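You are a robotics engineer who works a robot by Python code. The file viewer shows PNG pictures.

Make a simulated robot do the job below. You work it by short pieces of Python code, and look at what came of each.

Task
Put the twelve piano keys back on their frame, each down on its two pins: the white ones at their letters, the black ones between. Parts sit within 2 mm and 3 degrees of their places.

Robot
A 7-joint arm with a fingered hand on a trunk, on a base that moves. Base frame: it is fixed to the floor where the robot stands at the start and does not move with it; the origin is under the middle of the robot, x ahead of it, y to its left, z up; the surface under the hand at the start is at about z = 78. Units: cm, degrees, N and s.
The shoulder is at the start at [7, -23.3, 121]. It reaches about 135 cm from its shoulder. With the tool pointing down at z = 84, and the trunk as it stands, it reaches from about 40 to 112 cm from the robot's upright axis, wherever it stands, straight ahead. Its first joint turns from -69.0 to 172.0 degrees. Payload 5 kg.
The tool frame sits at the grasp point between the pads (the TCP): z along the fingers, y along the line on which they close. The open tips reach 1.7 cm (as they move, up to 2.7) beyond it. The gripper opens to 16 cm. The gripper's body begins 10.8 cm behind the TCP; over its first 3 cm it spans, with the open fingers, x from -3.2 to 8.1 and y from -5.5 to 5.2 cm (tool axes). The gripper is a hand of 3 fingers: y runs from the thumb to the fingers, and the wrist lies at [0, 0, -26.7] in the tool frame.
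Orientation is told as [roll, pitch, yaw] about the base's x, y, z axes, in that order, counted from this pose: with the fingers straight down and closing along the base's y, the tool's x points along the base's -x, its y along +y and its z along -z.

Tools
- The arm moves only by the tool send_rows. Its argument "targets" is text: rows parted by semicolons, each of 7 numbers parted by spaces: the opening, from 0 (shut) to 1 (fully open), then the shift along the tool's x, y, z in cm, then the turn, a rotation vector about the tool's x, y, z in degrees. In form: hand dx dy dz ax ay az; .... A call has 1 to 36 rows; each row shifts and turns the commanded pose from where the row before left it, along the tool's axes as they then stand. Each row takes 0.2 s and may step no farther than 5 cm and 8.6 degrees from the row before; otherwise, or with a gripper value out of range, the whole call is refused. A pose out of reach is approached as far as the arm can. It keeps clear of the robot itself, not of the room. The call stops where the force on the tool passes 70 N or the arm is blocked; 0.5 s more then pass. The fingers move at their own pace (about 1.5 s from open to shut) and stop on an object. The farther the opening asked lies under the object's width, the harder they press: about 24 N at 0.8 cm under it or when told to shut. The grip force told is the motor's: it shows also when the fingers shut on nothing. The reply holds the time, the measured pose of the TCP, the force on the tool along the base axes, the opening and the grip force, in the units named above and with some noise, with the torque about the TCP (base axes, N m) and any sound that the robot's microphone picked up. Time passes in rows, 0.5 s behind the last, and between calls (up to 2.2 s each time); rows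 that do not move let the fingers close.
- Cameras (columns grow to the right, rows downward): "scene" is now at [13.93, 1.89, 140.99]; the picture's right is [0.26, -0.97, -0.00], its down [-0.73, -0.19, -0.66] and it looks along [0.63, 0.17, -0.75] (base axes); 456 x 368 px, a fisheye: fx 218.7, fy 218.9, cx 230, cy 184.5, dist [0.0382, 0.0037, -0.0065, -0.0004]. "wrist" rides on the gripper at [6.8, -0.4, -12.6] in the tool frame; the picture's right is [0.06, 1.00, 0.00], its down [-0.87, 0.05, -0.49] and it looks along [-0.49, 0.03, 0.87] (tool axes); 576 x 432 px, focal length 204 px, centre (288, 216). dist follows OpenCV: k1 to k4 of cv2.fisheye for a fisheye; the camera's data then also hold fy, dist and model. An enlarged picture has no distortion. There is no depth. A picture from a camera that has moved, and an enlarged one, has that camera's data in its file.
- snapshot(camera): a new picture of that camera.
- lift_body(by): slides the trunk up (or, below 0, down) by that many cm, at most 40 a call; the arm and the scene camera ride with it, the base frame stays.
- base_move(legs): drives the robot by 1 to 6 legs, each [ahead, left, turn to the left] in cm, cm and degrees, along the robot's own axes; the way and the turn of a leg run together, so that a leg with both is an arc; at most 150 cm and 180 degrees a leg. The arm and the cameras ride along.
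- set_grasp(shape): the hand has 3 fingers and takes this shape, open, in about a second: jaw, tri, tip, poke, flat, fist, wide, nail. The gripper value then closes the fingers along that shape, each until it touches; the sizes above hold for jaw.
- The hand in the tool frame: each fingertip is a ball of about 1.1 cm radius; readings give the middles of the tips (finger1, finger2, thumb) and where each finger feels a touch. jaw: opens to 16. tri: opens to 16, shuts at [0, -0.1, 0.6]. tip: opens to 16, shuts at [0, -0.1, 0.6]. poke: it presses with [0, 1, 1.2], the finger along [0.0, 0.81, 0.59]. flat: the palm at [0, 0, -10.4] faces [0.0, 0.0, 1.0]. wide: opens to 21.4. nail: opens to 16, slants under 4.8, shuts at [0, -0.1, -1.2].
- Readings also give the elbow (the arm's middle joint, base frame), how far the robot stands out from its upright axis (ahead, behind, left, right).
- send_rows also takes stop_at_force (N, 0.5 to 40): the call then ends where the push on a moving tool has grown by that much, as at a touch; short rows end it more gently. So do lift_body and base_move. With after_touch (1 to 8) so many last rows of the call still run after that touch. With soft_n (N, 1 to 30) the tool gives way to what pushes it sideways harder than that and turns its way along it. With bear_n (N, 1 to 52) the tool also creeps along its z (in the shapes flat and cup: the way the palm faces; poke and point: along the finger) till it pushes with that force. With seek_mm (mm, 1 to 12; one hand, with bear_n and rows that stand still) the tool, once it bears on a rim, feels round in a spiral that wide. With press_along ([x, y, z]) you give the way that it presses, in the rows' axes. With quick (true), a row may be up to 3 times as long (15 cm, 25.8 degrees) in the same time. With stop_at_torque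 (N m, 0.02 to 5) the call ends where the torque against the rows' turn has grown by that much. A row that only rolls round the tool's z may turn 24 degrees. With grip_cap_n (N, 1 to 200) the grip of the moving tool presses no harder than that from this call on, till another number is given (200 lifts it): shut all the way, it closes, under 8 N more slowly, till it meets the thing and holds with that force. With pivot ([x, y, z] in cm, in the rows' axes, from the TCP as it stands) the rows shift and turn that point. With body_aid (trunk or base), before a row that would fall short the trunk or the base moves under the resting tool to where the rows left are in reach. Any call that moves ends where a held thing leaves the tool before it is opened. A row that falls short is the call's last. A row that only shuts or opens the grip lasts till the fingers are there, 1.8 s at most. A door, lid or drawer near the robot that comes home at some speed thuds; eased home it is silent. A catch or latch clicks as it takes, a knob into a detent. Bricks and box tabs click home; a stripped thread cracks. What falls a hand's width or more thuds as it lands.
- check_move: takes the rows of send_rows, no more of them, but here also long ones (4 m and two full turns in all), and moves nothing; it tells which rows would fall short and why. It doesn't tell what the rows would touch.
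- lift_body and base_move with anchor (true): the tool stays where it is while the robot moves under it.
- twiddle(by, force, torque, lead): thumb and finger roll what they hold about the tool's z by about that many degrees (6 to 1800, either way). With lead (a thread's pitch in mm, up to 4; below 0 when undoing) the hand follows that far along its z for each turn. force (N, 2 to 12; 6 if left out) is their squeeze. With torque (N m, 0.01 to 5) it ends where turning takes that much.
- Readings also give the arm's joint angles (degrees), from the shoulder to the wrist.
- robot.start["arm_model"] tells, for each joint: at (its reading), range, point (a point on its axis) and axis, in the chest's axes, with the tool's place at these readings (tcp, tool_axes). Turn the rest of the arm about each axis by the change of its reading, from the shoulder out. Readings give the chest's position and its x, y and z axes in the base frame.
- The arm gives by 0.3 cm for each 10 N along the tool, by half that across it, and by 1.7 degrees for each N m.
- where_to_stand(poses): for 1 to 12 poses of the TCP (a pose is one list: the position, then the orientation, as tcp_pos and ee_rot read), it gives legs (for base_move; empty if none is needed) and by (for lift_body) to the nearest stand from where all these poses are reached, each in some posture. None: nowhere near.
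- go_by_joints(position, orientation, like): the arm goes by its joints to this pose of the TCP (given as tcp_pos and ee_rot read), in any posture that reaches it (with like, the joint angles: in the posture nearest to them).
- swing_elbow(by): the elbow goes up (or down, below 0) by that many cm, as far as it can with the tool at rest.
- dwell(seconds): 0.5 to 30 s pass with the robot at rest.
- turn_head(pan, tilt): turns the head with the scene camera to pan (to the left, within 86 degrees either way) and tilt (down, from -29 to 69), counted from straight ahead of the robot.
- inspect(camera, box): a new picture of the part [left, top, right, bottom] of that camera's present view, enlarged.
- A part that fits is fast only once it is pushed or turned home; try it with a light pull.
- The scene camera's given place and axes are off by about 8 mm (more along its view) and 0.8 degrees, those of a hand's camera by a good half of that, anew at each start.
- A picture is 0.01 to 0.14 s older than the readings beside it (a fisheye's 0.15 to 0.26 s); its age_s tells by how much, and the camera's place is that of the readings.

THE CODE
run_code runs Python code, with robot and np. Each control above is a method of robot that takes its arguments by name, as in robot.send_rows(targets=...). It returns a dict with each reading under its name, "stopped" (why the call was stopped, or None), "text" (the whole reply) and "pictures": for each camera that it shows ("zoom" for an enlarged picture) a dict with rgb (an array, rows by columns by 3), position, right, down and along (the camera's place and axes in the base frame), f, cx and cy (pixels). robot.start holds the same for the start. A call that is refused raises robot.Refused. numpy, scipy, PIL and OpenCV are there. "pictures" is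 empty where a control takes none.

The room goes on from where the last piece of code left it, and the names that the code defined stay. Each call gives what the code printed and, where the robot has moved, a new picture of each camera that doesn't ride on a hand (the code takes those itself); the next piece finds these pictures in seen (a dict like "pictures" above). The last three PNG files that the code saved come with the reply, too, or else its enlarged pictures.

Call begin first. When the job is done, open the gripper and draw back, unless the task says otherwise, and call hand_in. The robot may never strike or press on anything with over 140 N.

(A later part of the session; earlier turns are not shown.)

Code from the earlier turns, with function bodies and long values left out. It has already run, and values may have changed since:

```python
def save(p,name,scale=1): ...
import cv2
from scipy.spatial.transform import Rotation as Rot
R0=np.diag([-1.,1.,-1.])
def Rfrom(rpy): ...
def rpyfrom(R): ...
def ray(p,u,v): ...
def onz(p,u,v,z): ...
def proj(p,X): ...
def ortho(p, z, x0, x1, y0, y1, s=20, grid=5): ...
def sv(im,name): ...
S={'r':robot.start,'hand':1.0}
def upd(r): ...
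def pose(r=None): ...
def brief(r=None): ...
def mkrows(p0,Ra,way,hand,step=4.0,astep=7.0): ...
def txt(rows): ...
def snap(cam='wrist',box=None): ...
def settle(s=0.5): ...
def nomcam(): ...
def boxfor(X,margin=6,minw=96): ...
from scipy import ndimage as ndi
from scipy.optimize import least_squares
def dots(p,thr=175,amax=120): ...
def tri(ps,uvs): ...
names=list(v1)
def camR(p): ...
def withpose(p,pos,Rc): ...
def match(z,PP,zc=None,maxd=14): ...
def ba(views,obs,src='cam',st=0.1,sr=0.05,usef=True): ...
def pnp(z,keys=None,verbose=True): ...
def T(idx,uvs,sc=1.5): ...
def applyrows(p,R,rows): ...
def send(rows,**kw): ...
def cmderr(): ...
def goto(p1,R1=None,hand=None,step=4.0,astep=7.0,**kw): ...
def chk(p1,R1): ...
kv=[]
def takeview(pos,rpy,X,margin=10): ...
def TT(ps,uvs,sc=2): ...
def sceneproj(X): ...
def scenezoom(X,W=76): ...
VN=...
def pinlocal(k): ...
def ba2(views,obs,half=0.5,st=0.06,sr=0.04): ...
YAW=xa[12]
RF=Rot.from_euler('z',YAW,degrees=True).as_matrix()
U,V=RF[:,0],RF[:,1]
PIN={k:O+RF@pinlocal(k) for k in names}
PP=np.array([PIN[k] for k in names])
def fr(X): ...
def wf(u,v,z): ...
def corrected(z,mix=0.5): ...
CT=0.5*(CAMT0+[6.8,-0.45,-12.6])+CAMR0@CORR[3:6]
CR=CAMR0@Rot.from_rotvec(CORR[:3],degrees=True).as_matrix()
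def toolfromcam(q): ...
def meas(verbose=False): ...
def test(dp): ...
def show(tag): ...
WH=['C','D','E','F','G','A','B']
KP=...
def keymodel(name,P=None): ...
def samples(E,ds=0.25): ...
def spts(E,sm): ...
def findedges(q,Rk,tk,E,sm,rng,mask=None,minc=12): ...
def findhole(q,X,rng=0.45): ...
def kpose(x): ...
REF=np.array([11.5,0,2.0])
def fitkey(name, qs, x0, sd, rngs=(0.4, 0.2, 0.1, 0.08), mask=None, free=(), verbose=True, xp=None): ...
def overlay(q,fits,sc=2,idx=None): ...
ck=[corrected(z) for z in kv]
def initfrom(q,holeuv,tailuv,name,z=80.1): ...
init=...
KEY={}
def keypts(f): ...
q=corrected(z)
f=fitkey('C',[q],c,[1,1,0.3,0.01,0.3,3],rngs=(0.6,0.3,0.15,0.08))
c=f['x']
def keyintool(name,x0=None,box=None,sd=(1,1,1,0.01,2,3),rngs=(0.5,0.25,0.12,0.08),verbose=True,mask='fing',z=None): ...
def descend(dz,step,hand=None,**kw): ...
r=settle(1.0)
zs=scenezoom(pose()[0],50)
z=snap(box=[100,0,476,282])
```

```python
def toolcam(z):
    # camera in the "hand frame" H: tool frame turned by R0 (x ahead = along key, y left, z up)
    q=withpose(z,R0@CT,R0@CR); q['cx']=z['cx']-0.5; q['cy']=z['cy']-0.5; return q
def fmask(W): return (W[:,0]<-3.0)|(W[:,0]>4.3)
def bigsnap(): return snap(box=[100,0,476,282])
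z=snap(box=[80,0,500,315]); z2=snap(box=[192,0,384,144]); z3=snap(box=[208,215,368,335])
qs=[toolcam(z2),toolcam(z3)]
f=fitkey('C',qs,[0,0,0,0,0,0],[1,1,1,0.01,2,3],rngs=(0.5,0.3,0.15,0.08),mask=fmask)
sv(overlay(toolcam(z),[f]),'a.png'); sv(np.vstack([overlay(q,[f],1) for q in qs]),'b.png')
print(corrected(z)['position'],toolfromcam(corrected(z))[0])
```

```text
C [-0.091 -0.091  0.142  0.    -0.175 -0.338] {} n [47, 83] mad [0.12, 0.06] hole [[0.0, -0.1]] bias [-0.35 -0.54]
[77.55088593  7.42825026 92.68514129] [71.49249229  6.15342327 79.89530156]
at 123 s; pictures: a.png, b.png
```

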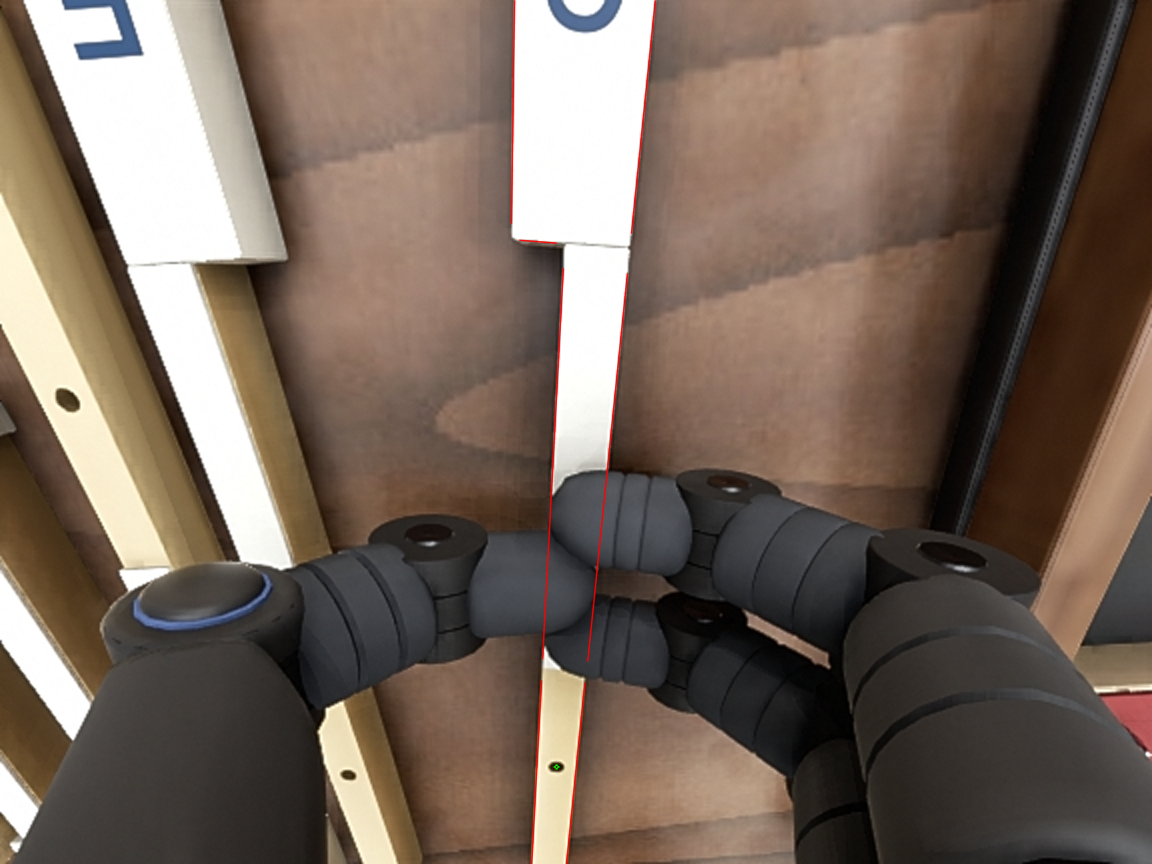

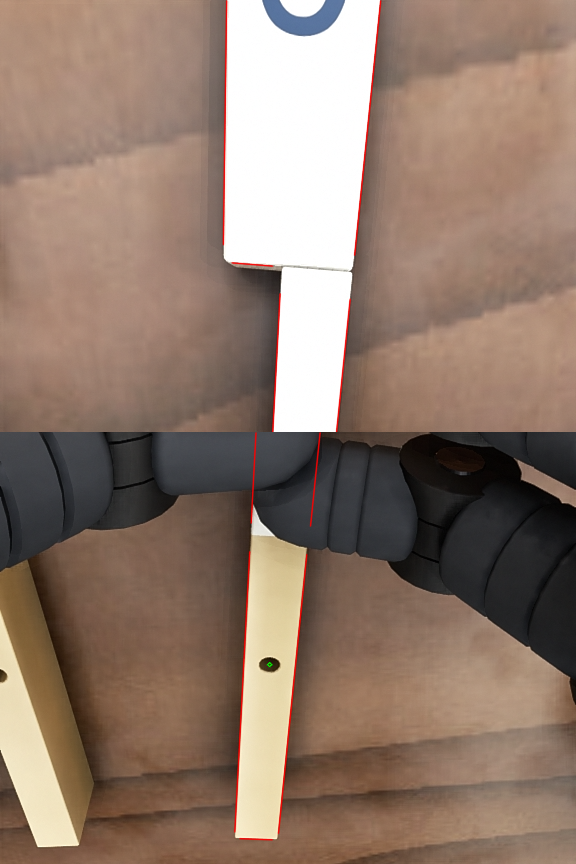

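```python
def inhand(name,x0=(0,0,0.2,0,0,0),sd=(1,1,1,0.01,2,3),rngs=(0.5,0.3,0.15,0.08),verbose=True,mask=fmask):
    z2=snap(box=[192,0,384,144]); z3=snap(box=[208,215,368,335])
    qs=[toolcam(z2),toolcam(z3)]
    f=fitkey(name,qs,x0,sd,rngs=rngs,mask=mask,verbose=verbose); f['qs']=qs; f['raw']=[z2,z3]
    return f
def ovl(f,name='b.png'): sv(np.hstack([overlay(q,[f],1) for q in f['qs']]),name)
def moveH(d,rot=(0,0,0),step=1.0,**kw):
    # shift in H axes, rot in H axes (deg)
    p,R=S['cmd']; RH=R@R0.T
    return goto(p+RH@np.array(d,float),RH@Rot.from_euler('xyz',rot,degrees=True).as_matrix()@R0,step=step,**kw)
moveH([0,0,0.8]); r=send([[0.125,0,0,0,0,0,0]]*2); brief(); print(r['fingertips'])
f=inhand('C',(0,0,-0.6,0,0,0))
x=f['x']; moveH([0,x[1]+0.05,x[2]-0.28],[0,0,x[5]],step=0.3); settle(); brief(); print(S['r']['fingertips'])
f=inhand('C'); ovl(f)
```

```text
t 127.4 pos [71.6, 6.31, 80.62] rot [0.2, -0.2, -174.0] F [-0.5, 0.3, -0.1] M [0.0, 0.02, 0.02] w 1.83 g 0.1 stop None
[[1.45, 1.97, -1.22], [-1.48, 1.99, -1.21], [0.05, -2.25, -1.34]]
C [-0.029 -0.088 -0.585 -0.    -0.23  -0.335] {} n [50, 85] mad [0.12, 0.06] hole [[-0.0, -0.1]] bias [-0.18 -0.47]
t 129.0 pos [71.59, 6.1, 79.77] rot [0.1, -0.2, -174.5] F [-0.3, -0.1, 0.4] M [0.0, 0.0, 0.03] w 1.83 g 0.0 stop None
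[[1.45, 1.97, -1.22], [-1.48, 1.99, -1.21], [0.05, -2.25, -1.34]]
C [-0.176 -0.17   0.249 -0.    -0.097  0.171] {} n [47, 83] mad [0.1, 0.08] hole [[-0.0, -0.1]] bias [-0.46 -0.55]
at 129 s; pictures: scene, b.png
```

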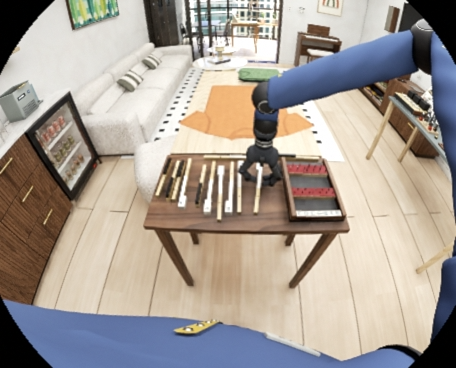

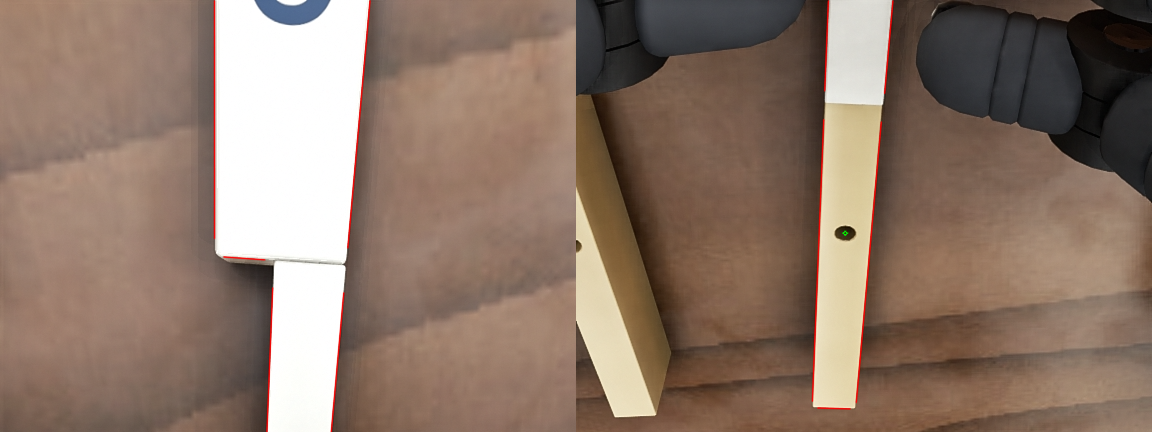

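```python
moveH([0,-0.17,-0.08],step=0.3); settle(); f=inhand('C')
r=send([[0.0,0,0,0,0,0,0]]*3,grip_cap_n=6); print(r['text'])
f=inhand('C'); ovl(f)
SC=snap('scene'); zs=scenezoom(pose()[0],50); save(zs,'a.png',2)
z=snap(box=[216,130,360,238]); save(z,'c.png',1.5)
```

```text
C [-0.146  0.035  0.362 -0.    -0.111  0.166] {} n [46, 83] mad [0.1, 0.08] hole [[-0.1, -0.1]] bias [-0.44 -0.52]
clock: 131.5
tcp_pos: [71.55, 6.48, 79.79]
ee_rot: [0.1, -0.2, -174.5]
contact_force: [0.0, -0.6, 1.8]
mean force: [0.07, -0.23, 0.86]
moment: [-0.02, 0.02, 0.01]
width: 0.41
grasp_force: 5.8
shape: nail
fingertips: [[1.47, 1.23, -1.16], [-1.58, 1.2, -1.11], [-0.05, -1.46, -1.25]]
touch: [[1.51, 0.46, -0.29], [-1.56, 0.58, -0.21], [0.13, -0.72, -0.25]]
joint angles: [112.2, 7.4, -127.2, 102.1, -52.6, 14.8, -93.2]
elbow: [59.8, -27.32, 139.91]
joints allow a turn about the tool's z of: [270.0, -90.0]
trunk travel left (down, up): [-59.9, 34.1]
robot x, y, heading: [0.34, 0.21, -0.3]
stands out: [80.5, 28.0, 28.0, 36.2]
chest position: [0.44, -0.22, 120.77]
chest axes: [[1.0, 0.0, -0.0048], [0.0, 1.0, 0.0018], [0.0048, -0.0018, 1.0]]
head pan, tilt: [15.0, 48.7]
C [-0.143 -0.167  0.298  0.    -0.123  0.148] {} n [46, 83] mad [0.07, 0.06] hole [[-0.0, -0.1]] bias [-0.36 -0.55]
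at 132 s; pictures: scene, b.png, a.png, c.png
```

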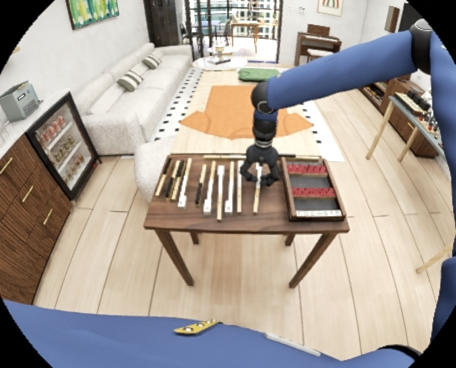

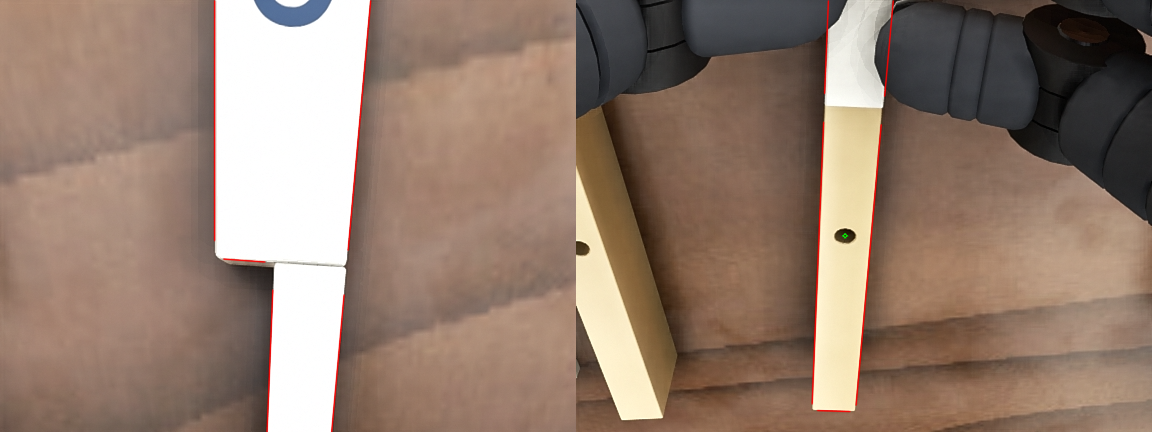

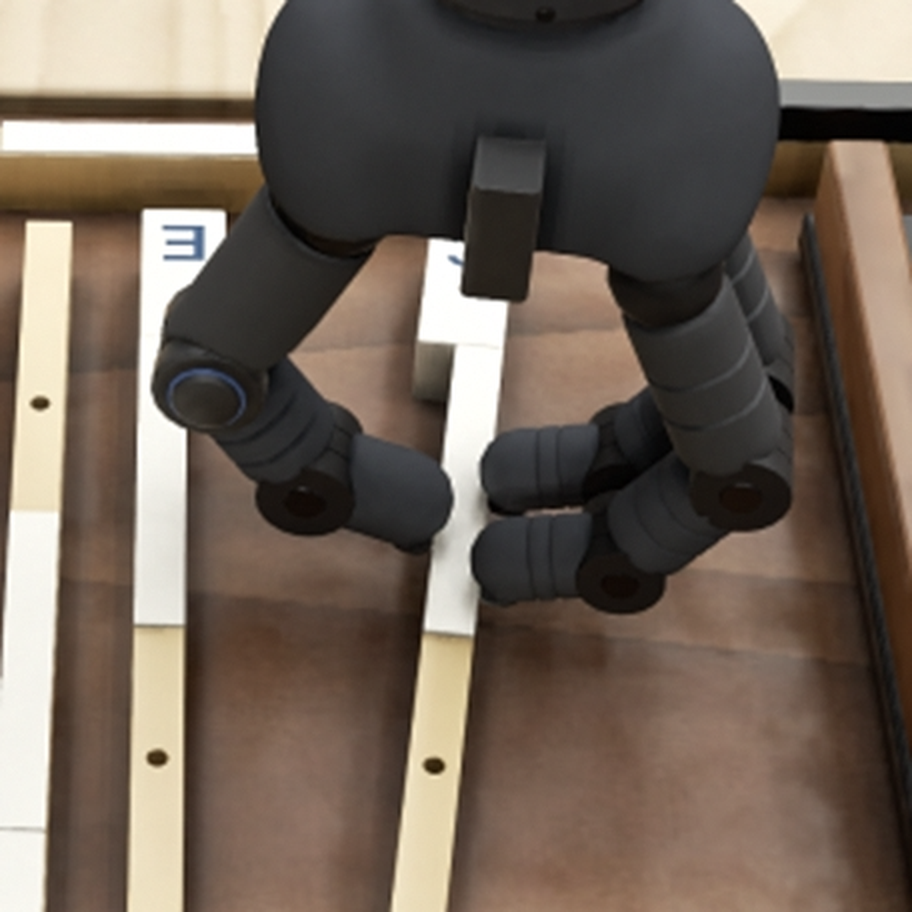

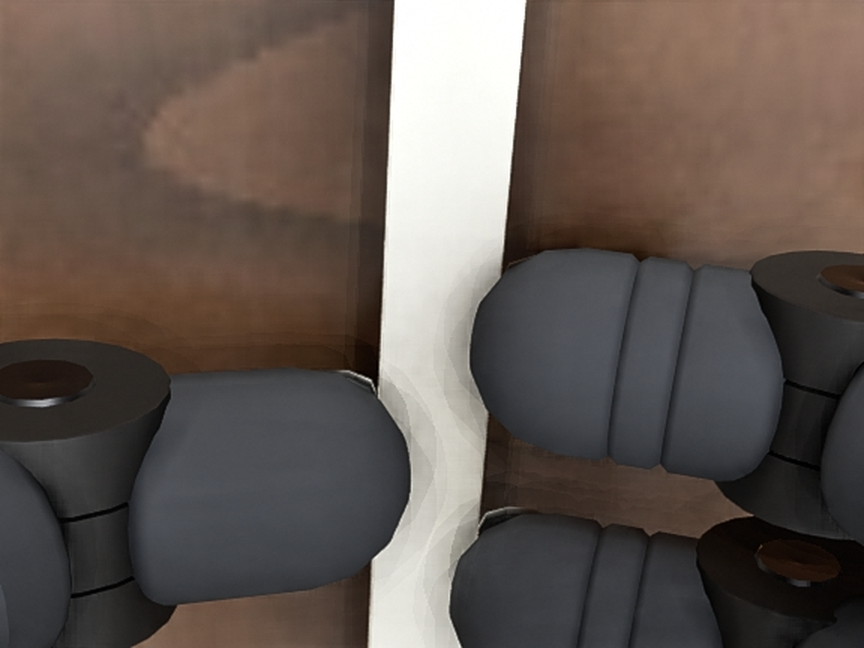

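```python
moveH([0,0,0.6],step=0.15); r=settle(1.0); brief(); print(r['fingertips'],r.get('touch'),r['mean force'])
f=inhand('C',f['x'])
r=settle(5.0); brief(); print(r['mean force']); f=inhand('C',f['x']); ovl(f)
zs=scenezoom(pose()[0]+[-4,0,0],70); save(zs,'a.png',2)
```

```text
t 133.6 pos [71.52, 6.44, 80.17] rot [0.1, -0.2, -174.5] F [0.2, -0.8, -1.0] M [-0.01, 0.03, 0.0] w 0.37 g 6.2 stop None
[[1.47, 1.23, -1.16], [-1.58, 1.2, -1.11], [-0.05, -1.46, -1.25]] [[1.49, 0.51, -0.31], [-1.64, 0.52, -0.37], [0.08, -0.66, -0.22]] [0.27, -0.13, -0.36]
C [-0.074 -0.164  0.218 -0.    -0.235  0.088] {} n [46, 83] mad [0.13, 0.08] hole [[-0.1, 0.0]] bias [-0.05 -0.43]
t 138.6 pos [71.52, 6.44, 80.17] rot [0.1, -0.2, -174.5] F [0.0, -0.4, -0.4] M [0.0, 0.02, -0.01] w 0.37 g 6.0 stop None
[0.07, -0.07, -0.47]
C [-0.145 -0.166  0.29  -0.    -0.15   0.083] {} n [46, 83] mad [0.1, 0.08] hole [[-0.0, -0.1]] bias [-0.45 -0.56]
at 139 s; pictures: scene, b.png, a.png
```

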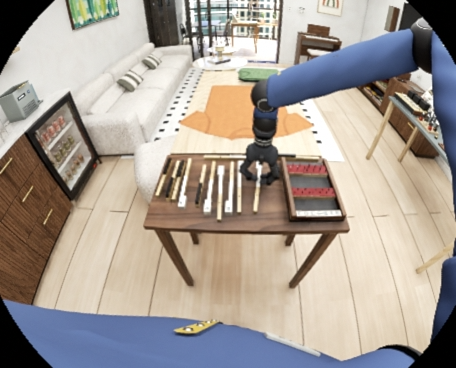

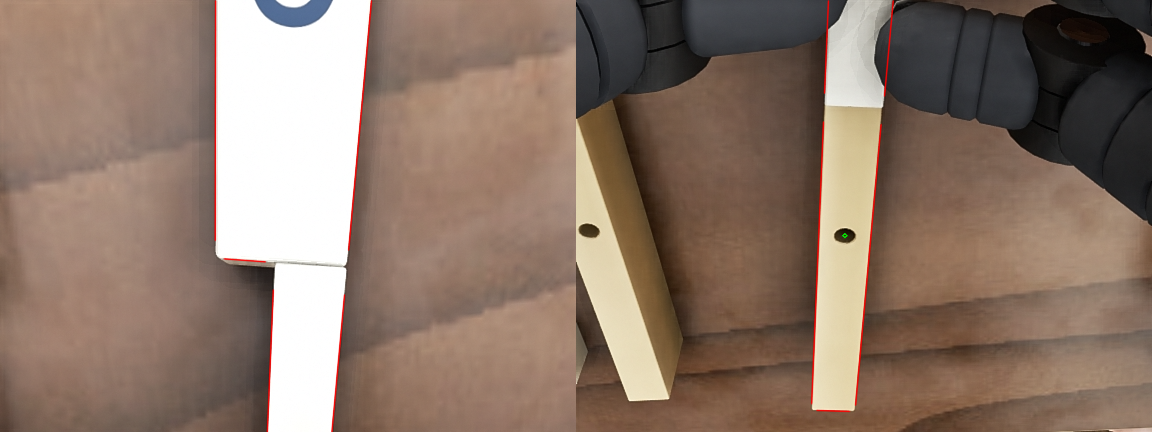

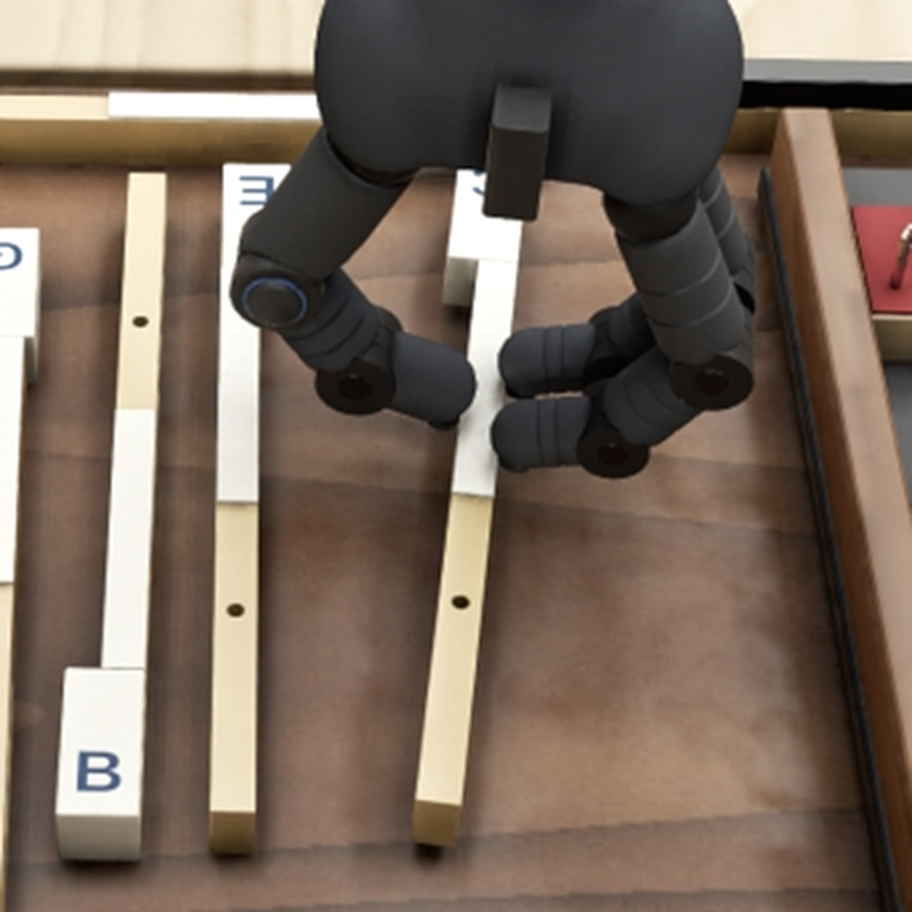

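```python
p,R=S['cmd']
goto([p[0],p[1],89],step=1.0)
goto([70,2,90],Rfrom([0,0,100]),step=2,astep=5)
tgt=wf(4.1,0.17,89)
goto(tgt,Rfrom([0,0,YAW]),step=2,astep=5); r=settle(1.0); brief(); print(r.get('touch'),r['joint angles'])
f=inhand('C',f['x']); ovl(f)
SC=snap('scene'); zs=scenezoom(wf(-7.5,0,88),50); save(zs,'a.png',2)
z=snap(box=[150,0,450,320]); save(z,'c.png',2)
```

```text
t 150.0 pos [71.82, -6.48, 89.01] rot [0.2, 0.0, 12.6] F [0.7, 1.0, -0.4] M [-0.01, 0.0, 0.0] w 0.37 g 5.8 stop None
[[1.47, 0.48, -0.22], [-1.49, 0.52, -0.24], [0.03, -0.77, -0.18]] [111.0, 25.5, -114.1, 108.6, -70.0, 13.1, 68.8]
C [-0.058 -0.164  0.251 -0.     0.068  0.036] {} n [47, 77] mad [0.13, 0.57] hole [[0.0, -0.0]] bias [-0.54 -0.91]
at 150 s; pictures: scene, b.png, a.png, c.png
```

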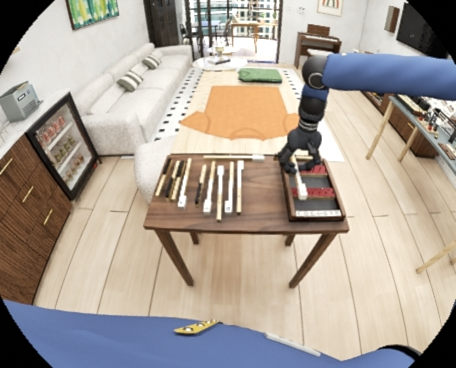

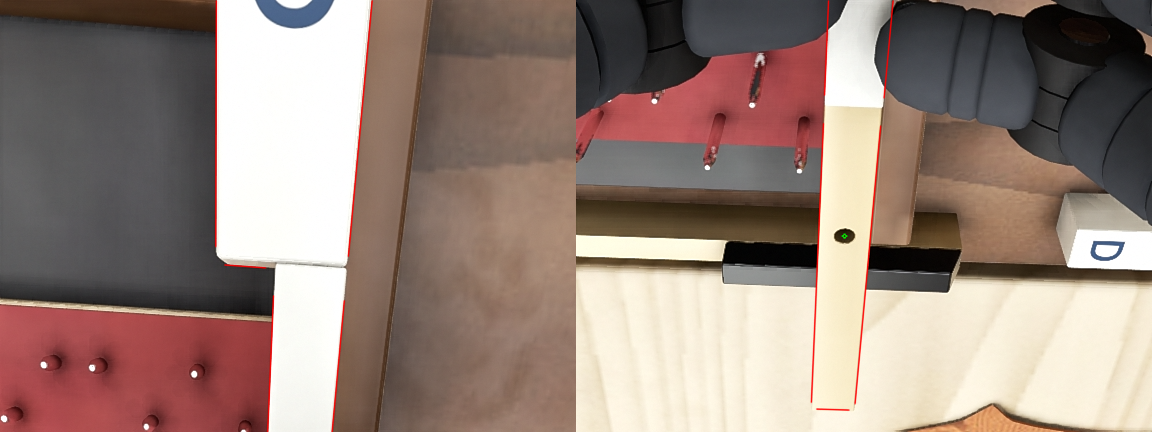

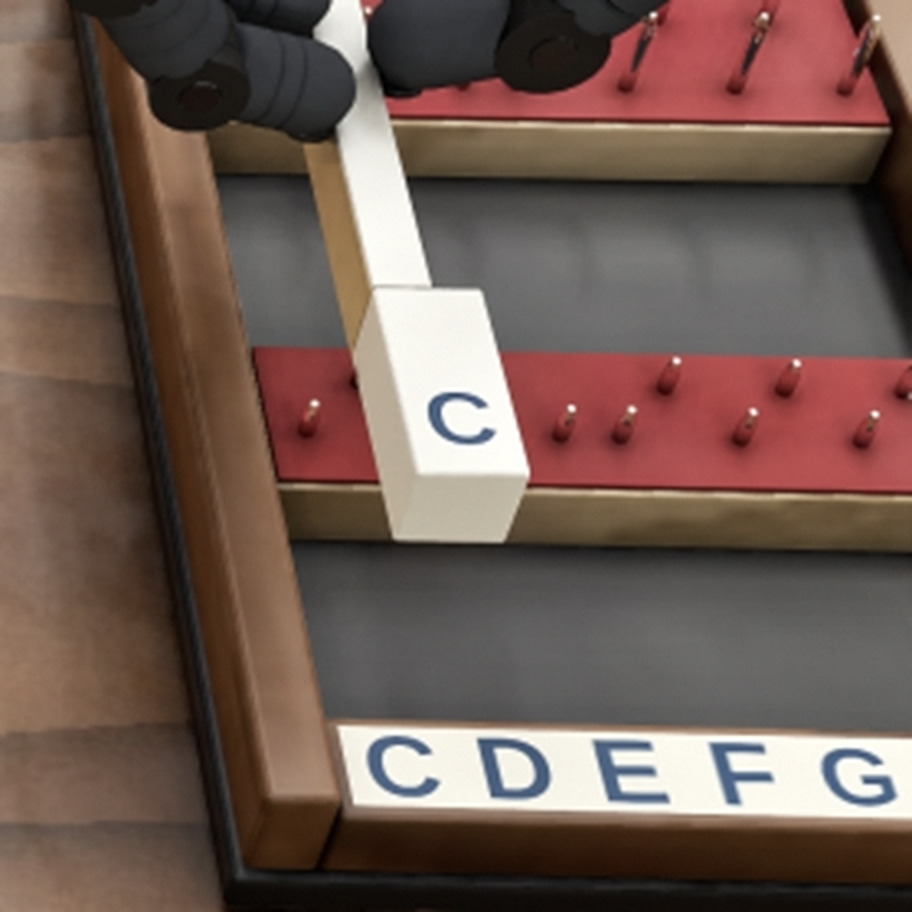

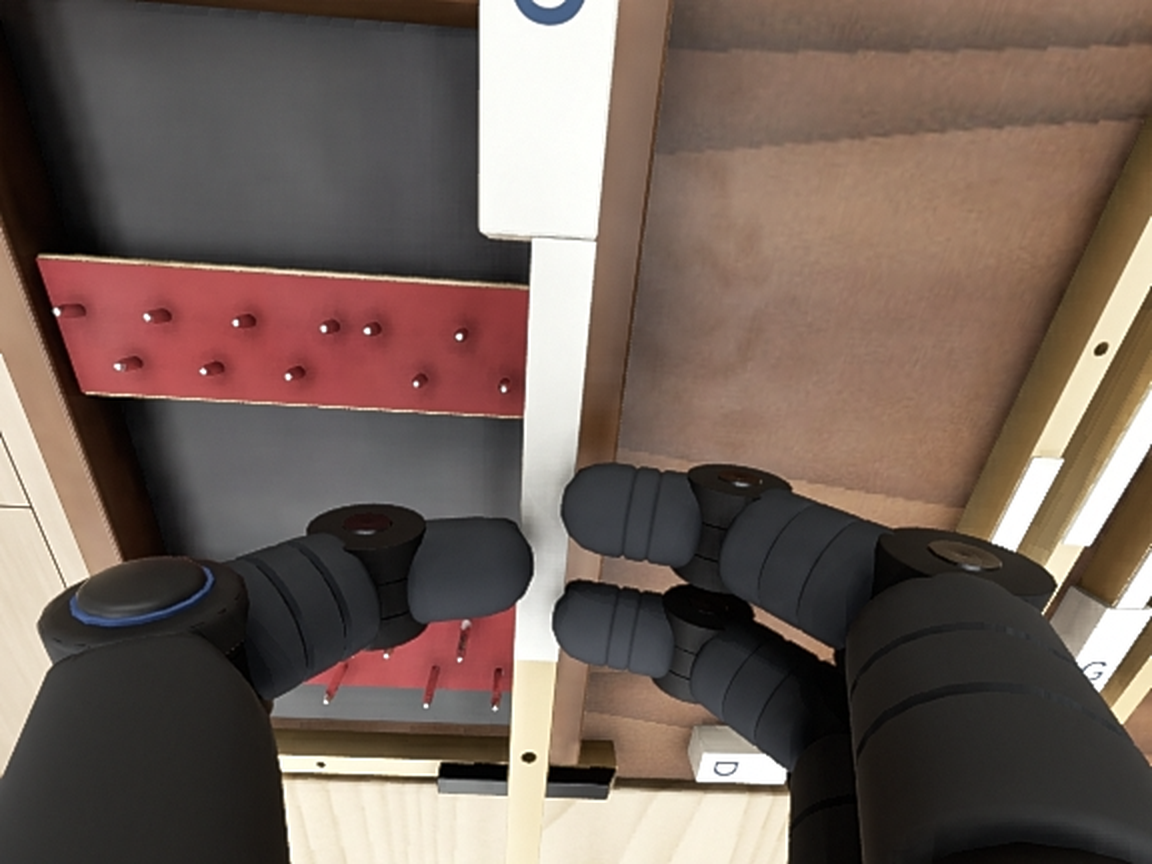

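```python
def keymodel(name,P=None):
    P=P or KP; hw=P['hw']; E=[]
    def e(a,b,inn,pol,tag): E.append((np.array(a,float),np.array(b,float),np.array(inn,float),pol,tag))
    if name in WH:
        vh=-0.504-2.35*WH.index(name)-VN[name]; hh=P['hh']; zi=P['zi']; zw=P['zw']; H=P['head']
        for s in (1,-1):
            e([0.25,vh+s*hh,zi-0.02],[H-0.25,vh+s*hh,zi-0.02],[0,-s,0],1,'head')
            e([H+0.4,s*hw,zi],[P['iv']-0.3,s*hw,zi],[0,-s,0],1,'iv')
            e([P['iv']+0.6,s*hw,zw],[P['L']-0.3,s*hw,zw],[0,-s,0],1,'wood')
        e([H,-0.45,zi-0.03],[H,0.45,zi-0.03],[-1,0,0],2,'seam')
        e([P['iv'],-0.45,zi],[P['iv'],0.45,zi],[-1,0,0],0,'ivend')
        e([0,vh-hh+0.2,zi-0.02],[0,vh+hh-0.2,zi-0.02],[1,0,0],1,'front')
        e([P['L'],-hw+0.15,zw],[P['L'],hw-0.15,zw],[-1,0,0],1,'tail')
        hole=np.array([P['hole'],0,zw])
    else:
        zw=P['zw']
        for s in (1,-1):
            e([P['eb1']+1.6,s*hw,zw],[P['bL']-0.3,s*hw,zw],[0,-s,0],1,'wood')
            e([P['eb0']+0.3,s*P['ebw'],P['ebz']],[P['eb1']-0.3,s*P['ebw'],P['ebz']],[0,-s,0],0,'eb')
        e([P['bL'],-hw+0.15,zw],[P['bL'],hw-0.15,zw],[-1,0,0],1,'tail')
        hole=np.array([P['bhole'],0,zw])
    return E,hole
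def findedges(q,Rk,tk,E,sm,rng,mask=None,minc=10):
    X=spts(E,sm); W=X@Rk.T+tk
    tan=np.array([(E[j][1]-E[j][0])/np.linalg.norm(E[j][1]-E[j][0]) for j,t in sm])@Rk.T
    inn=np.array([E[j][2] for j,t in sm])@Rk.T; pol=np.array([E[j][3] for j,t in sm])
    uv=proj(q,W); t2=proj(q,W+0.01*tan)-uv; t2/=np.linalg.norm(t2,axis=1)[:,None]
    n2=np.stack([-t2[:,1],t2[:,0]],1); i2=(proj(q,W+0.01*inn)-uv)*100; sc=(n2*i2).sum(1); n2*=np.sign(sc)[:,None]; sc=abs(sc)
    im=q['rgb'].astype(np.float32); h,w_=im.shape[:2]
    N=61; ss=np.linspace(-1,1,N); half=np.maximum(rng*sc,2.5)
    P_=uv[:,None]+n2[:,None]*(ss[None,:,None]*half[:,None,None])
    def prof(PP_): return np.mean([cv2.remap(im,(PP_[...,0]+k*t2[:,None,0]).astype(np.float32),(PP_[...,1]+k*t2[:,None,1]).astype(np.float32),cv2.INTER_LINEAR) for k in(-1,0,1)],0)
    D=prof(P_+0.75*n2[:,None])-prof(P_-0.75*n2[:,None])
    g=np.where(pol[:,None]==0,np.linalg.norm(D,axis=2)/1.73,D.mean(2)*pol[:,None])
    if (pol==2).any():
        Lg=(np.minimum(prof(P_+3*n2[:,None]).mean(2),prof(P_-3*n2[:,None]).mean(2))-prof(P_).mean(2)); g=np.where(pol[:,None]==2,Lg,g)
    k=(g*(1-0.25*ss[None]**2)).argmax(1); gm=g[np.arange(len(k)),k]
    off=np.zeros(len(k))
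    for i in range(len(k)):
        a=b=k[i]
        while a>0 and g[i,a-1]>0.5*gm[i]: a-=1
        while b<N-1 and g[i,b+1]>0.5*gm[i]: b+=1
        ww=np.clip(g[i,a:b+1]-0.5*gm[i],1e-6,None); off[i]=(ss[a:b+1]*ww).sum()/ww.sum()*half[i]
    ok=(gm>minc)&(k>0)&(k<N-1)&(uv[:,0]>3)&(uv[:,0]<w_-4)&(uv[:,1]>3)&(uv[:,1]<h-4)
    if mask is not None: ok&=mask(W)
    return uv+n2*off[:,None],n2,ok
KP['hw']=0.612; KP['hh']=1.11
def tagres(f,qs):
    E,hole=keymodel(f['name'],f['P']); sm=samples(E); W=spts(E,sm)@f['R'].T+f['t']; tags=np.array([E[j][4] for j,t in sm]); out={}
    for q,(uv,n2,ok) in zip(qs,f['ob']):
        r=((proj(q,W)-uv)*n2).sum(1)
        for t in set(tags):
            m=ok&(tags==t)
            if m.sum(): out[str(t)]=(int(m.sum()),round(float(np.median(r[m])),2),round(float(r[m].std()),2))
    return out
f=inhand('C',f['x']); print(tagres(f,f['qs']))
f2=fitkey('C',[toolcam(z)],f['x'],(1,1,1,.01,2,3),mask=fmask)
# scene camera check against pins
def half(z): 
    q=dict(z); q['cx']=z['cx']-0.5; q['cy']=z['cy']-0.5; return q
qs_=half(zs); d=dots(zs,150); uv=proj(qs_,PP); print(np.round(d,1)); print({k:np.round(u,1) for k,u in zip(names,uv) if 0<u[0]<456 and 0<u[1]<456})
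for u,v in [(414,474),(528,477)]:
    X=onz(qs_,u/2,v/2,89.45); a=proj(qs_,X); b=proj(qs_,X-[0,0,2.2]); print((b-a)*2, (proj(qs_,X-[0,0,2.2]+0.1*V)-a)*2)
zz=scenezoom(wf(-7.5,-0.5,88.3),30); save(zz,'a.png',2); print(zz['f'])
```

```text
C [-0.147 -0.166  0.343 -0.     0.139  0.024] {} n [48, 74] mad [0.12, 0.56] hole [[-0.0, -0.0]] bias [-0.11 -0.67]
{'iv': (18, -0.23, 0.09), 'head': (23, -0.14, 0.11), 'seam': (7, -0.23, 0.22), 'wood': (74, -0.4, 0.62)}
C [-0.15  -0.169  0.34  -0.     0.091  0.017] {} n [99] mad [0.08] hole [[-0.0, -0.0]] bias [-0.02]
[[183.6   4.6   6. ]
 [326.2   7.1   8. ]
 [381.9   7.5   6. ]
 [438.4   8.3  13. ]
 [454.   25.    5. ]
 [181.1 167.2   3. ]
 [337.9 179.9   9. ]
 [397.9 181.    9. ]
 [156.9 201.2   8. ]
 [285.4 203.8  10. ]
 [315.5 204.3  10. ]
 [376.3 205.4  12. ]
 [437.2 206.6  10. ]]
{'FA': array([433.5, 171.9]), 'FG': array([372.9, 170.4]), 'FF': array([312.4, 168.9]), 'FE': array([282.2, 168.2]), 'FD': array([218.1, 166.7]), 'FC': array([154.2, 165.1]), 'FA#': array([454.5, 147.4]), 'FG#': array([394.6, 146. ]), 'FF#': array([334.9, 144.5]), 'FD#': array([243.5, 142.4]), 'FC#': array([180.3, 140.8])}
[-27.74863541  69.12502733] [-32.87482109  68.99257577]
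[-30.60094917  69.11197663] [-35.73608372  68.97928952]
1701.1
at 150 s; pictures: a.png
```

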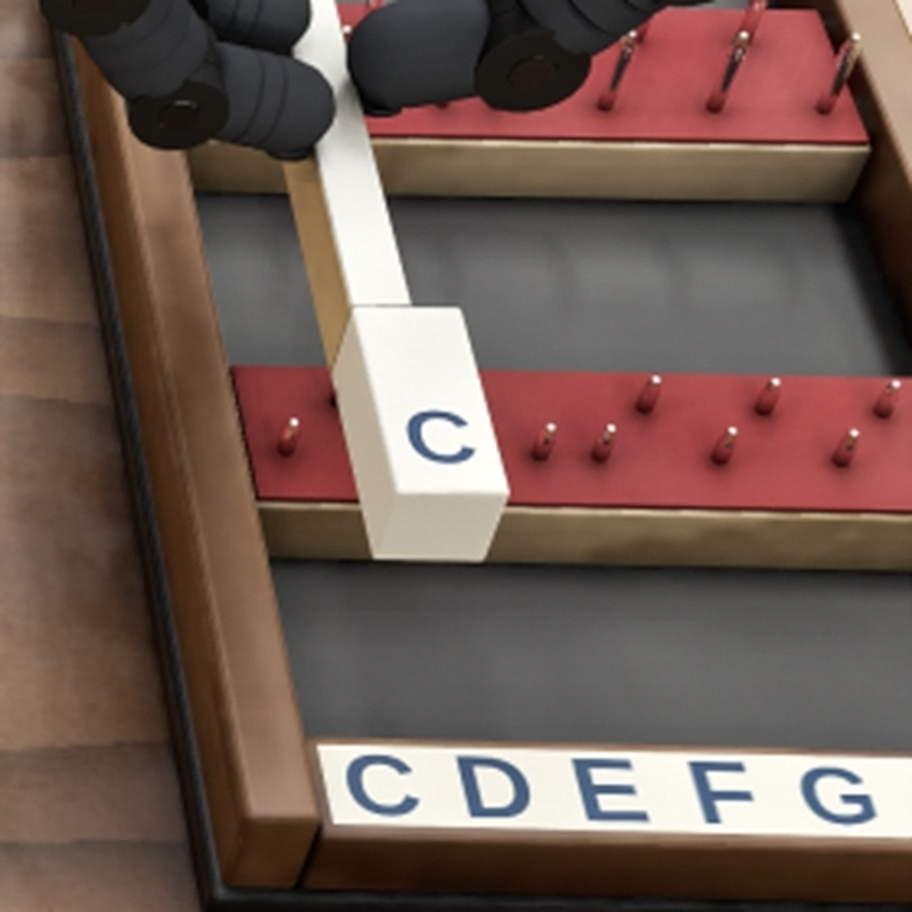

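```python
zp=scenezoom(wf(6,-7.5,83),56); d=dots(zp,135); q0=half(zp)
uv=proj(q0,PP); uv2=uv+np.array([3,36])*zp['f']/1700
D=np.linalg.norm(uv2[:,None]-d[None,:,:2],axis=2); j=D.argmin(1); ok=D.min(1)<6
print(ok.sum(),np.round(D.min(1),1))
def scam(z,e):
    q=half(z); Rc=camR(z); return withpose(q,z['position']+Rc@e[3:],Rc@Rot.from_rotvec(e[:3],degrees=True).as_matrix())
s=least_squares(lambda e: np.concatenate([((proj(scam(zp,e),PP)-d[j,:2])[ok]/0.3).ravel(),e[:3]/0.8,e[3:]/0.8]),np.zeros(6),loss='soft_l1')
SE=s.x; print(SE,np.abs(s.fun[:-6]).mean()*0.3)
def fitedges(q,E,x0,sd,rngs=(0.4,0.2,0.1,0.08),ref=np.zeros(3),minc=6):
    y=np.array(x0,float); x0=y.copy(); sm=[(j,t) for j in range(len(E)) for t in np.linspace(0,1,14)]
    def up(y): Rk,t=kpose(y); return Rk,t-Rk@ref
    for rng in rngs:
        uv,n2,ok=findedges(q,*up(y),E,sm,rng,None,minc)
        def res(y):
            Rk,tk=up(y); return np.concatenate([((proj(q,spts(E,sm)@Rk.T+tk)-uv)*n2).sum(1)[ok]/0.4,(y-x0)/sd])
        s=least_squares(res,y,loss='soft_l1'); y=s.x
    return y,up(y),np.sqrt(np.diag(np.linalg.inv(s.jac.T@s.jac))),np.median(abs(s.fun[:-6]))*0.4
def drawE(q,E,Rk,tk,sc=3):
    im=cv2.resize(q['rgb'],None,fx=sc,fy=sc,interpolation=cv2.INTER_CUBIC)
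    def pt(uv): return tuple(int(round(((c+0.5)*sc-0.5)*16)) for c in uv)
    for a,b,*_ in E: cv2.line(im,pt(proj(q,Rk@a+tk)),pt(proj(q,Rk@b+tk)),(255,0,0),1,cv2.LINE_AA,4)
    return im
def headE(name):
    vh=-0.504-2.35*WH.index(name)-VN[name]; h=1.11; A=np.array
    return [(A([0.,vh-h+.2,0]),A([0.,vh+h-.2,0]),A([0,0,1.]),0,'bot'),
            (A([0.02,vh-h,0.2]),A([0.02,vh-h,2.0]),A([0,1.,0]),0,'right'),
            (A([0.,vh-h+.2,2.19]),A([0.,vh+h-.2,2.19]),A([1.,0,0]),0,'top'),
            (A([0.3,vh-h,2.18]),A([4.7,vh-h,2.18]),A([0,1.,0]),0,'topr'),
            (A([0.3,vh+h,2.18]),A([4.7,vh+h,2.18]),A([0,-1.,0]),0,'topl'),
            (A([0.3,vh+h,0.02]),A([4.7,vh+h,0.02]),A([0,0,1.]),0,'botl'),
            (A([4.98,vh+h,0.2]),A([4.98,vh+h,2.0]),A([-1.,0,0]),0,'backl')]
def keyworld(f,tool=None):
    p,R=tool or pose(); RH=R@R0.T; return RH@f['R'],p+RH@f['t']
Rk,tk=keyworld(f); ref=np.array([0,0,2.2]); x0=[*(Rk@ref+tk),*Rot.from_matrix(Rk).as_euler('xyz',degrees=True)]
q=scam(zz,SE); E=headE('C')
y,(Rk2,tk2),sd,mad=fitedges(q,E,x0,np.array([.3,.3,.3,5,.2,.2]),ref=ref); print(np.round(x0,2),np.round(y,2),np.round(sd,2),mad)
im=drawE(q,E,Rk2,tk2,4); sv(im[500:1250,550:1150],'a.png')
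zc=snap(box=[240,60,336,132]); save(zc,'b.png',2)
```

```text
14 [ 1.5  1.3  1.   0.7  0.5 57.9  0.2  1.5  1.   0.7 42.  32.4 16.8  1.   1.1 49.6 44.7  1.6 52.4  1.4 34.8 47.2  1.9 46.7]
[ 1.53085245 -0.69582725  0.26998515  0.71810222  0.31780952 -0.60488511] 0.07253029378898543
[60.49 -9.19 89.58  0.2   0.14 12.62] [61.07 -9.34 88.68 -0.56 -0.36 12.87] [0.08 0.02 0.09 0.17 0.19 0.1 ] 0.13172722310296436
at 150 s; pictures: a.png, b.png
```

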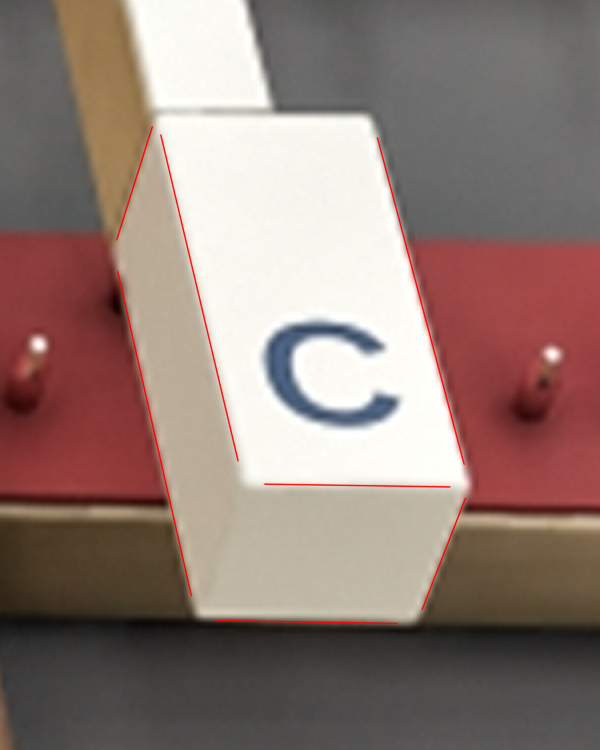

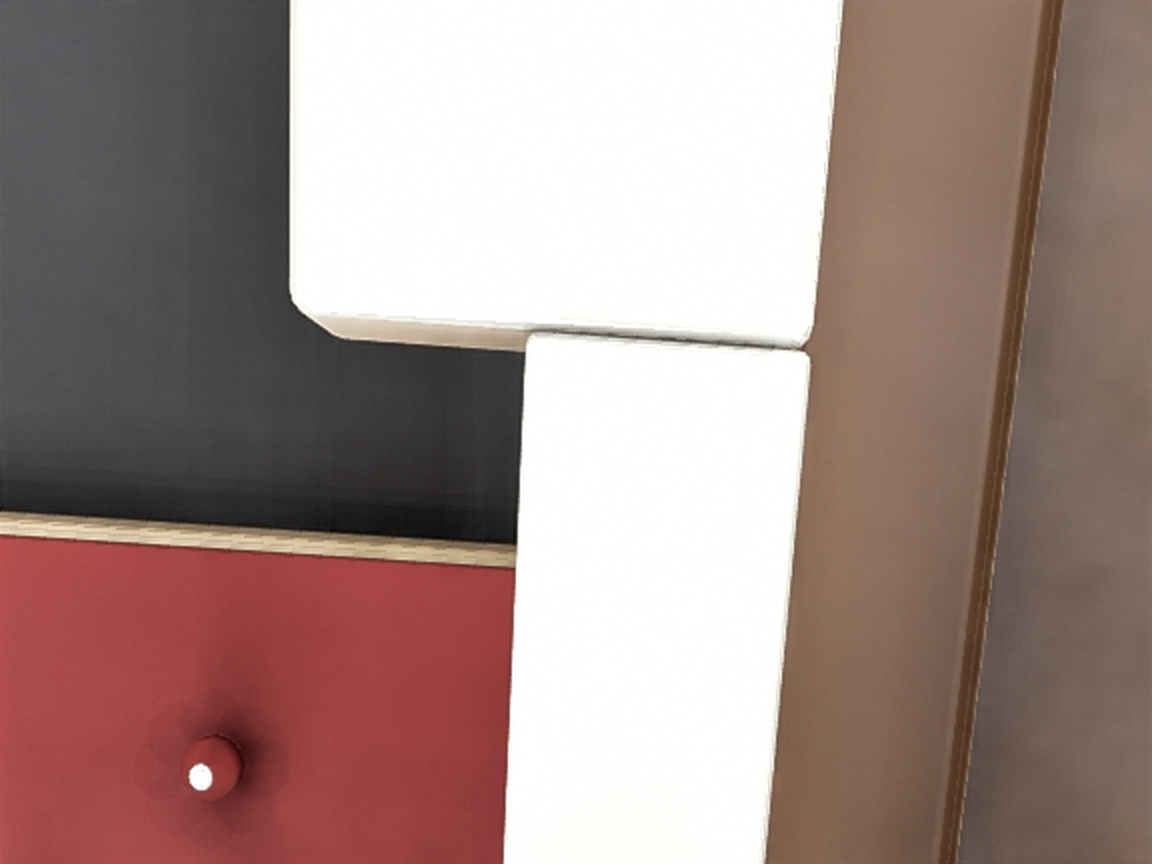

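```python
def dots2(p,uvs,rad):
    # bright compact blob nearest to each predicted place
    m=p['rgb'].astype(float).min(2); h,w_=m.shape; out=np.full((len(uvs),2),np.nan)
    for i,(uv,r0) in enumerate(zip(uvs,rad)):
        R_=int(r0*4+8); x0,y0=int(uv[0])-R_,int(uv[1])-R_
        if not(r0+3<uv[0]<w_-r0-4 and r0+3<uv[1]<h-r0-4): continue
        xa,ya=max(x0,0),max(y0,0); g=m[ya:y0+2*R_+1,xa:x0+2*R_+1]
        lab,n=ndi.label(g>178); best=None
        for k,sl in enumerate(ndi.find_objects(lab)):
            mm=lab==k+1; a=mm.sum(); hh=sl[0].stop-sl[0].start; ww=sl[1].stop-sl[1].start
            if mm[0].any() or mm[-1].any() or mm[:,0].any() or mm[:,-1].any(): continue
            if a<0.3*np.pi*r0**2 or a>2.2*np.pi*r0**2+4 or max(hh,ww)>1.7*min(hh,ww)+1: continue
            wt=np.clip(g-130,0,90)*ndi.binary_dilation(ndi.binary_fill_holes(mm)); wt[ndi.binary_erosion(ndi.binary_fill_holes(mm))]=90
            cy,cx=ndi.center_of_mass(wt); c=np.array([cx+xa,cy+ya])
            if best is None or np.linalg.norm(c-uv)<np.linalg.norm(best-uv): best=c
        if best is not None and np.linalg.norm(best-uv)<r0*3+3: out[i]=best
    return out
PLACED=[]
def vispose(boxes=None,verbose=True,keys=None):
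    keys=keys or [k for k in names if k[1:] not in PLACED]
    X=np.array([PIN[k] for k in keys])
    if boxes is None:
        uvn=proj(nomcam(),X); near=abs(uvn[:,0]-288)<135
        boxes=[boxfor(X[near],10,minw=160)]
    zs=[snap(box=b) for b in boxes]; q0s=[corrected(z) for z in zs]; Rc=camR(q0s[0]); p0=q0s[0]['position']
    def cams(e): return [withpose(q,p0+e[:3],Rot.from_rotvec(e[3:],degrees=True).as_matrix()@Rc) for q in q0s]
    e=np.zeros(6)
    for it in range(2):
        qs=cams(e); obs=[dots2(q,proj(q,X),0.1*q['f']/((X-q['position'])@q['along'])) for q in qs]
        oks=[~np.isnan(o[:,0]) for o in obs]
        if it==1: oks=[ok&(np.linalg.norm(np.nan_to_num(o-proj(q,X)),axis=1)<1.5) for o,ok,q in zip(obs,oks,qs)]
        def res(e): return np.concatenate([((proj(q,X)-o)[ok]/0.2).ravel() for q,o,ok in zip(cams(e),obs,oks)]+[e[:3]/0.08,e[3:]/0.04])
        s=least_squares(res,e,loss='soft_l1',f_scale=1.5); e=s.x
    sd=np.sqrt(np.diag(np.linalg.inv(s.jac.T@s.jac)))
    used=[k for k,*o in zip(keys,*oks) if any(o)]
    if verbose: print('  pnp',len(used),'e',np.round(e,3),'sd',np.round(sd[:3],3),'rms',np.round(np.sqrt(np.mean(s.fun[:-6]**2))*0.2,2) if used else None)
    S['vis']=dict(qs=cams(e),used=used,raw=zs,sd=sd)
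    return toolfromcam(cams(e)[0])
def holes(name): return (np.array([7.5,0,0]),np.array([19.,0,0])) if name in WH else (np.array([KP['bhole']-12.5,0,0]),np.array([KP['bhole'],0,0]))
def keyerr(slot,f,tool):
    Rk,tk=keyworld(f,tool); hf,hb=holes(f['name'])
    a=fr(Rk@hf+tk)-fr(PIN['F'+slot])*[1,1,0]; b=fr(Rk@hb+tk)-fr(PIN['B'+slot])*[1,1,0]
    return a,b
def servo(slot,f,zb,tool=None,step=0.5,gain=1.0,fix=True,**kw):
    tool=tool or vispose(); a,b=keyerr(slot,f,tool); hf,hb=holes(f['name']); Lh=hb[0]-hf[0]
    dyaw=-np.degrees((b[1]-a[1])/Lh)*gain*fix
    Rk,tk=keyworld(f,tool); mid=Rk@(hf+hb)/2+tk
    d=-(a+b)/2*gain*fix; d[2]=zb-(a[2]+b[2])/2
    Rz=Rot.from_euler('z',dyaw,degrees=True).as_matrix()
    dp=Rz@(tool[0]-mid)+mid-tool[0]+RF@d
    p,R=S['cmd']; return goto(p+dp,Rz@R,step=step,**kw)
def report(slot,f,dw=0.6):
    r=settle(dw); tool=vispose(); a,b=keyerr(slot,f,tool)
    print(slot,'front',np.round(a,3),'back',np.round(b,3),'F',r['mean force'],'M',r['moment'],'w',r['width']); return tool
fC=f2; fC['name']='C'
Rk,tk=kpose([*fC['x'][:3],-0.4,0.0,fC['x'][5]]); fC['R']=Rk; fC['t']=tk-Rk@REF
tool=report('C',fC); servo('C',fC,85.0,tool); tool=report('C',fC); servo('C',fC,84.6,tool); tool=report('C',fC)
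print(S['vis']['used']); save(S['vis']['raw'][0],'a.png',2)
```

```text
pnp 15 e [ 0.035 -0.023 -0.136 -0.006  0.017  0.062] sd [0.012 0.012 0.01 ] rms 0.08
C front [-0.024 -0.029 87.112] back [-0.024 -0.076 87.101] F [-0.23, 0.01, -0.51] M [-0.02, 0.0, 0.0] w 0.37
  pnp 16 e [ 0.079  0.005 -0.057 -0.055  0.076  0.016] sd [0.014 0.013 0.013] rms 0.09
C front [-0.028  0.034 85.13 ] back [-0.028 -0.007 85.134] F [0.4, 0.16, 0.06] M [0.01, 0.02, 0.01] w 0.37
  pnp 15 e [ 0.006  0.139 -0.001 -0.005  0.014  0.047] sd [0.009 0.01  0.009] rms 0.05
C front [ 0.011 -0.054 84.428] back [ 0.011  0.004 84.512] F [0.05, 0.04, -0.33] M [-0.03, 0.03, 0.04] w 0.37
['FA', 'FG', 'FF', 'FE', 'FD', 'FG#', 'FF#', 'FD#', 'FC#', 'BF', 'BE', 'BD', 'BF#', 'BD#', 'BC#']
at 154 s; pictures: scene, a.png
```

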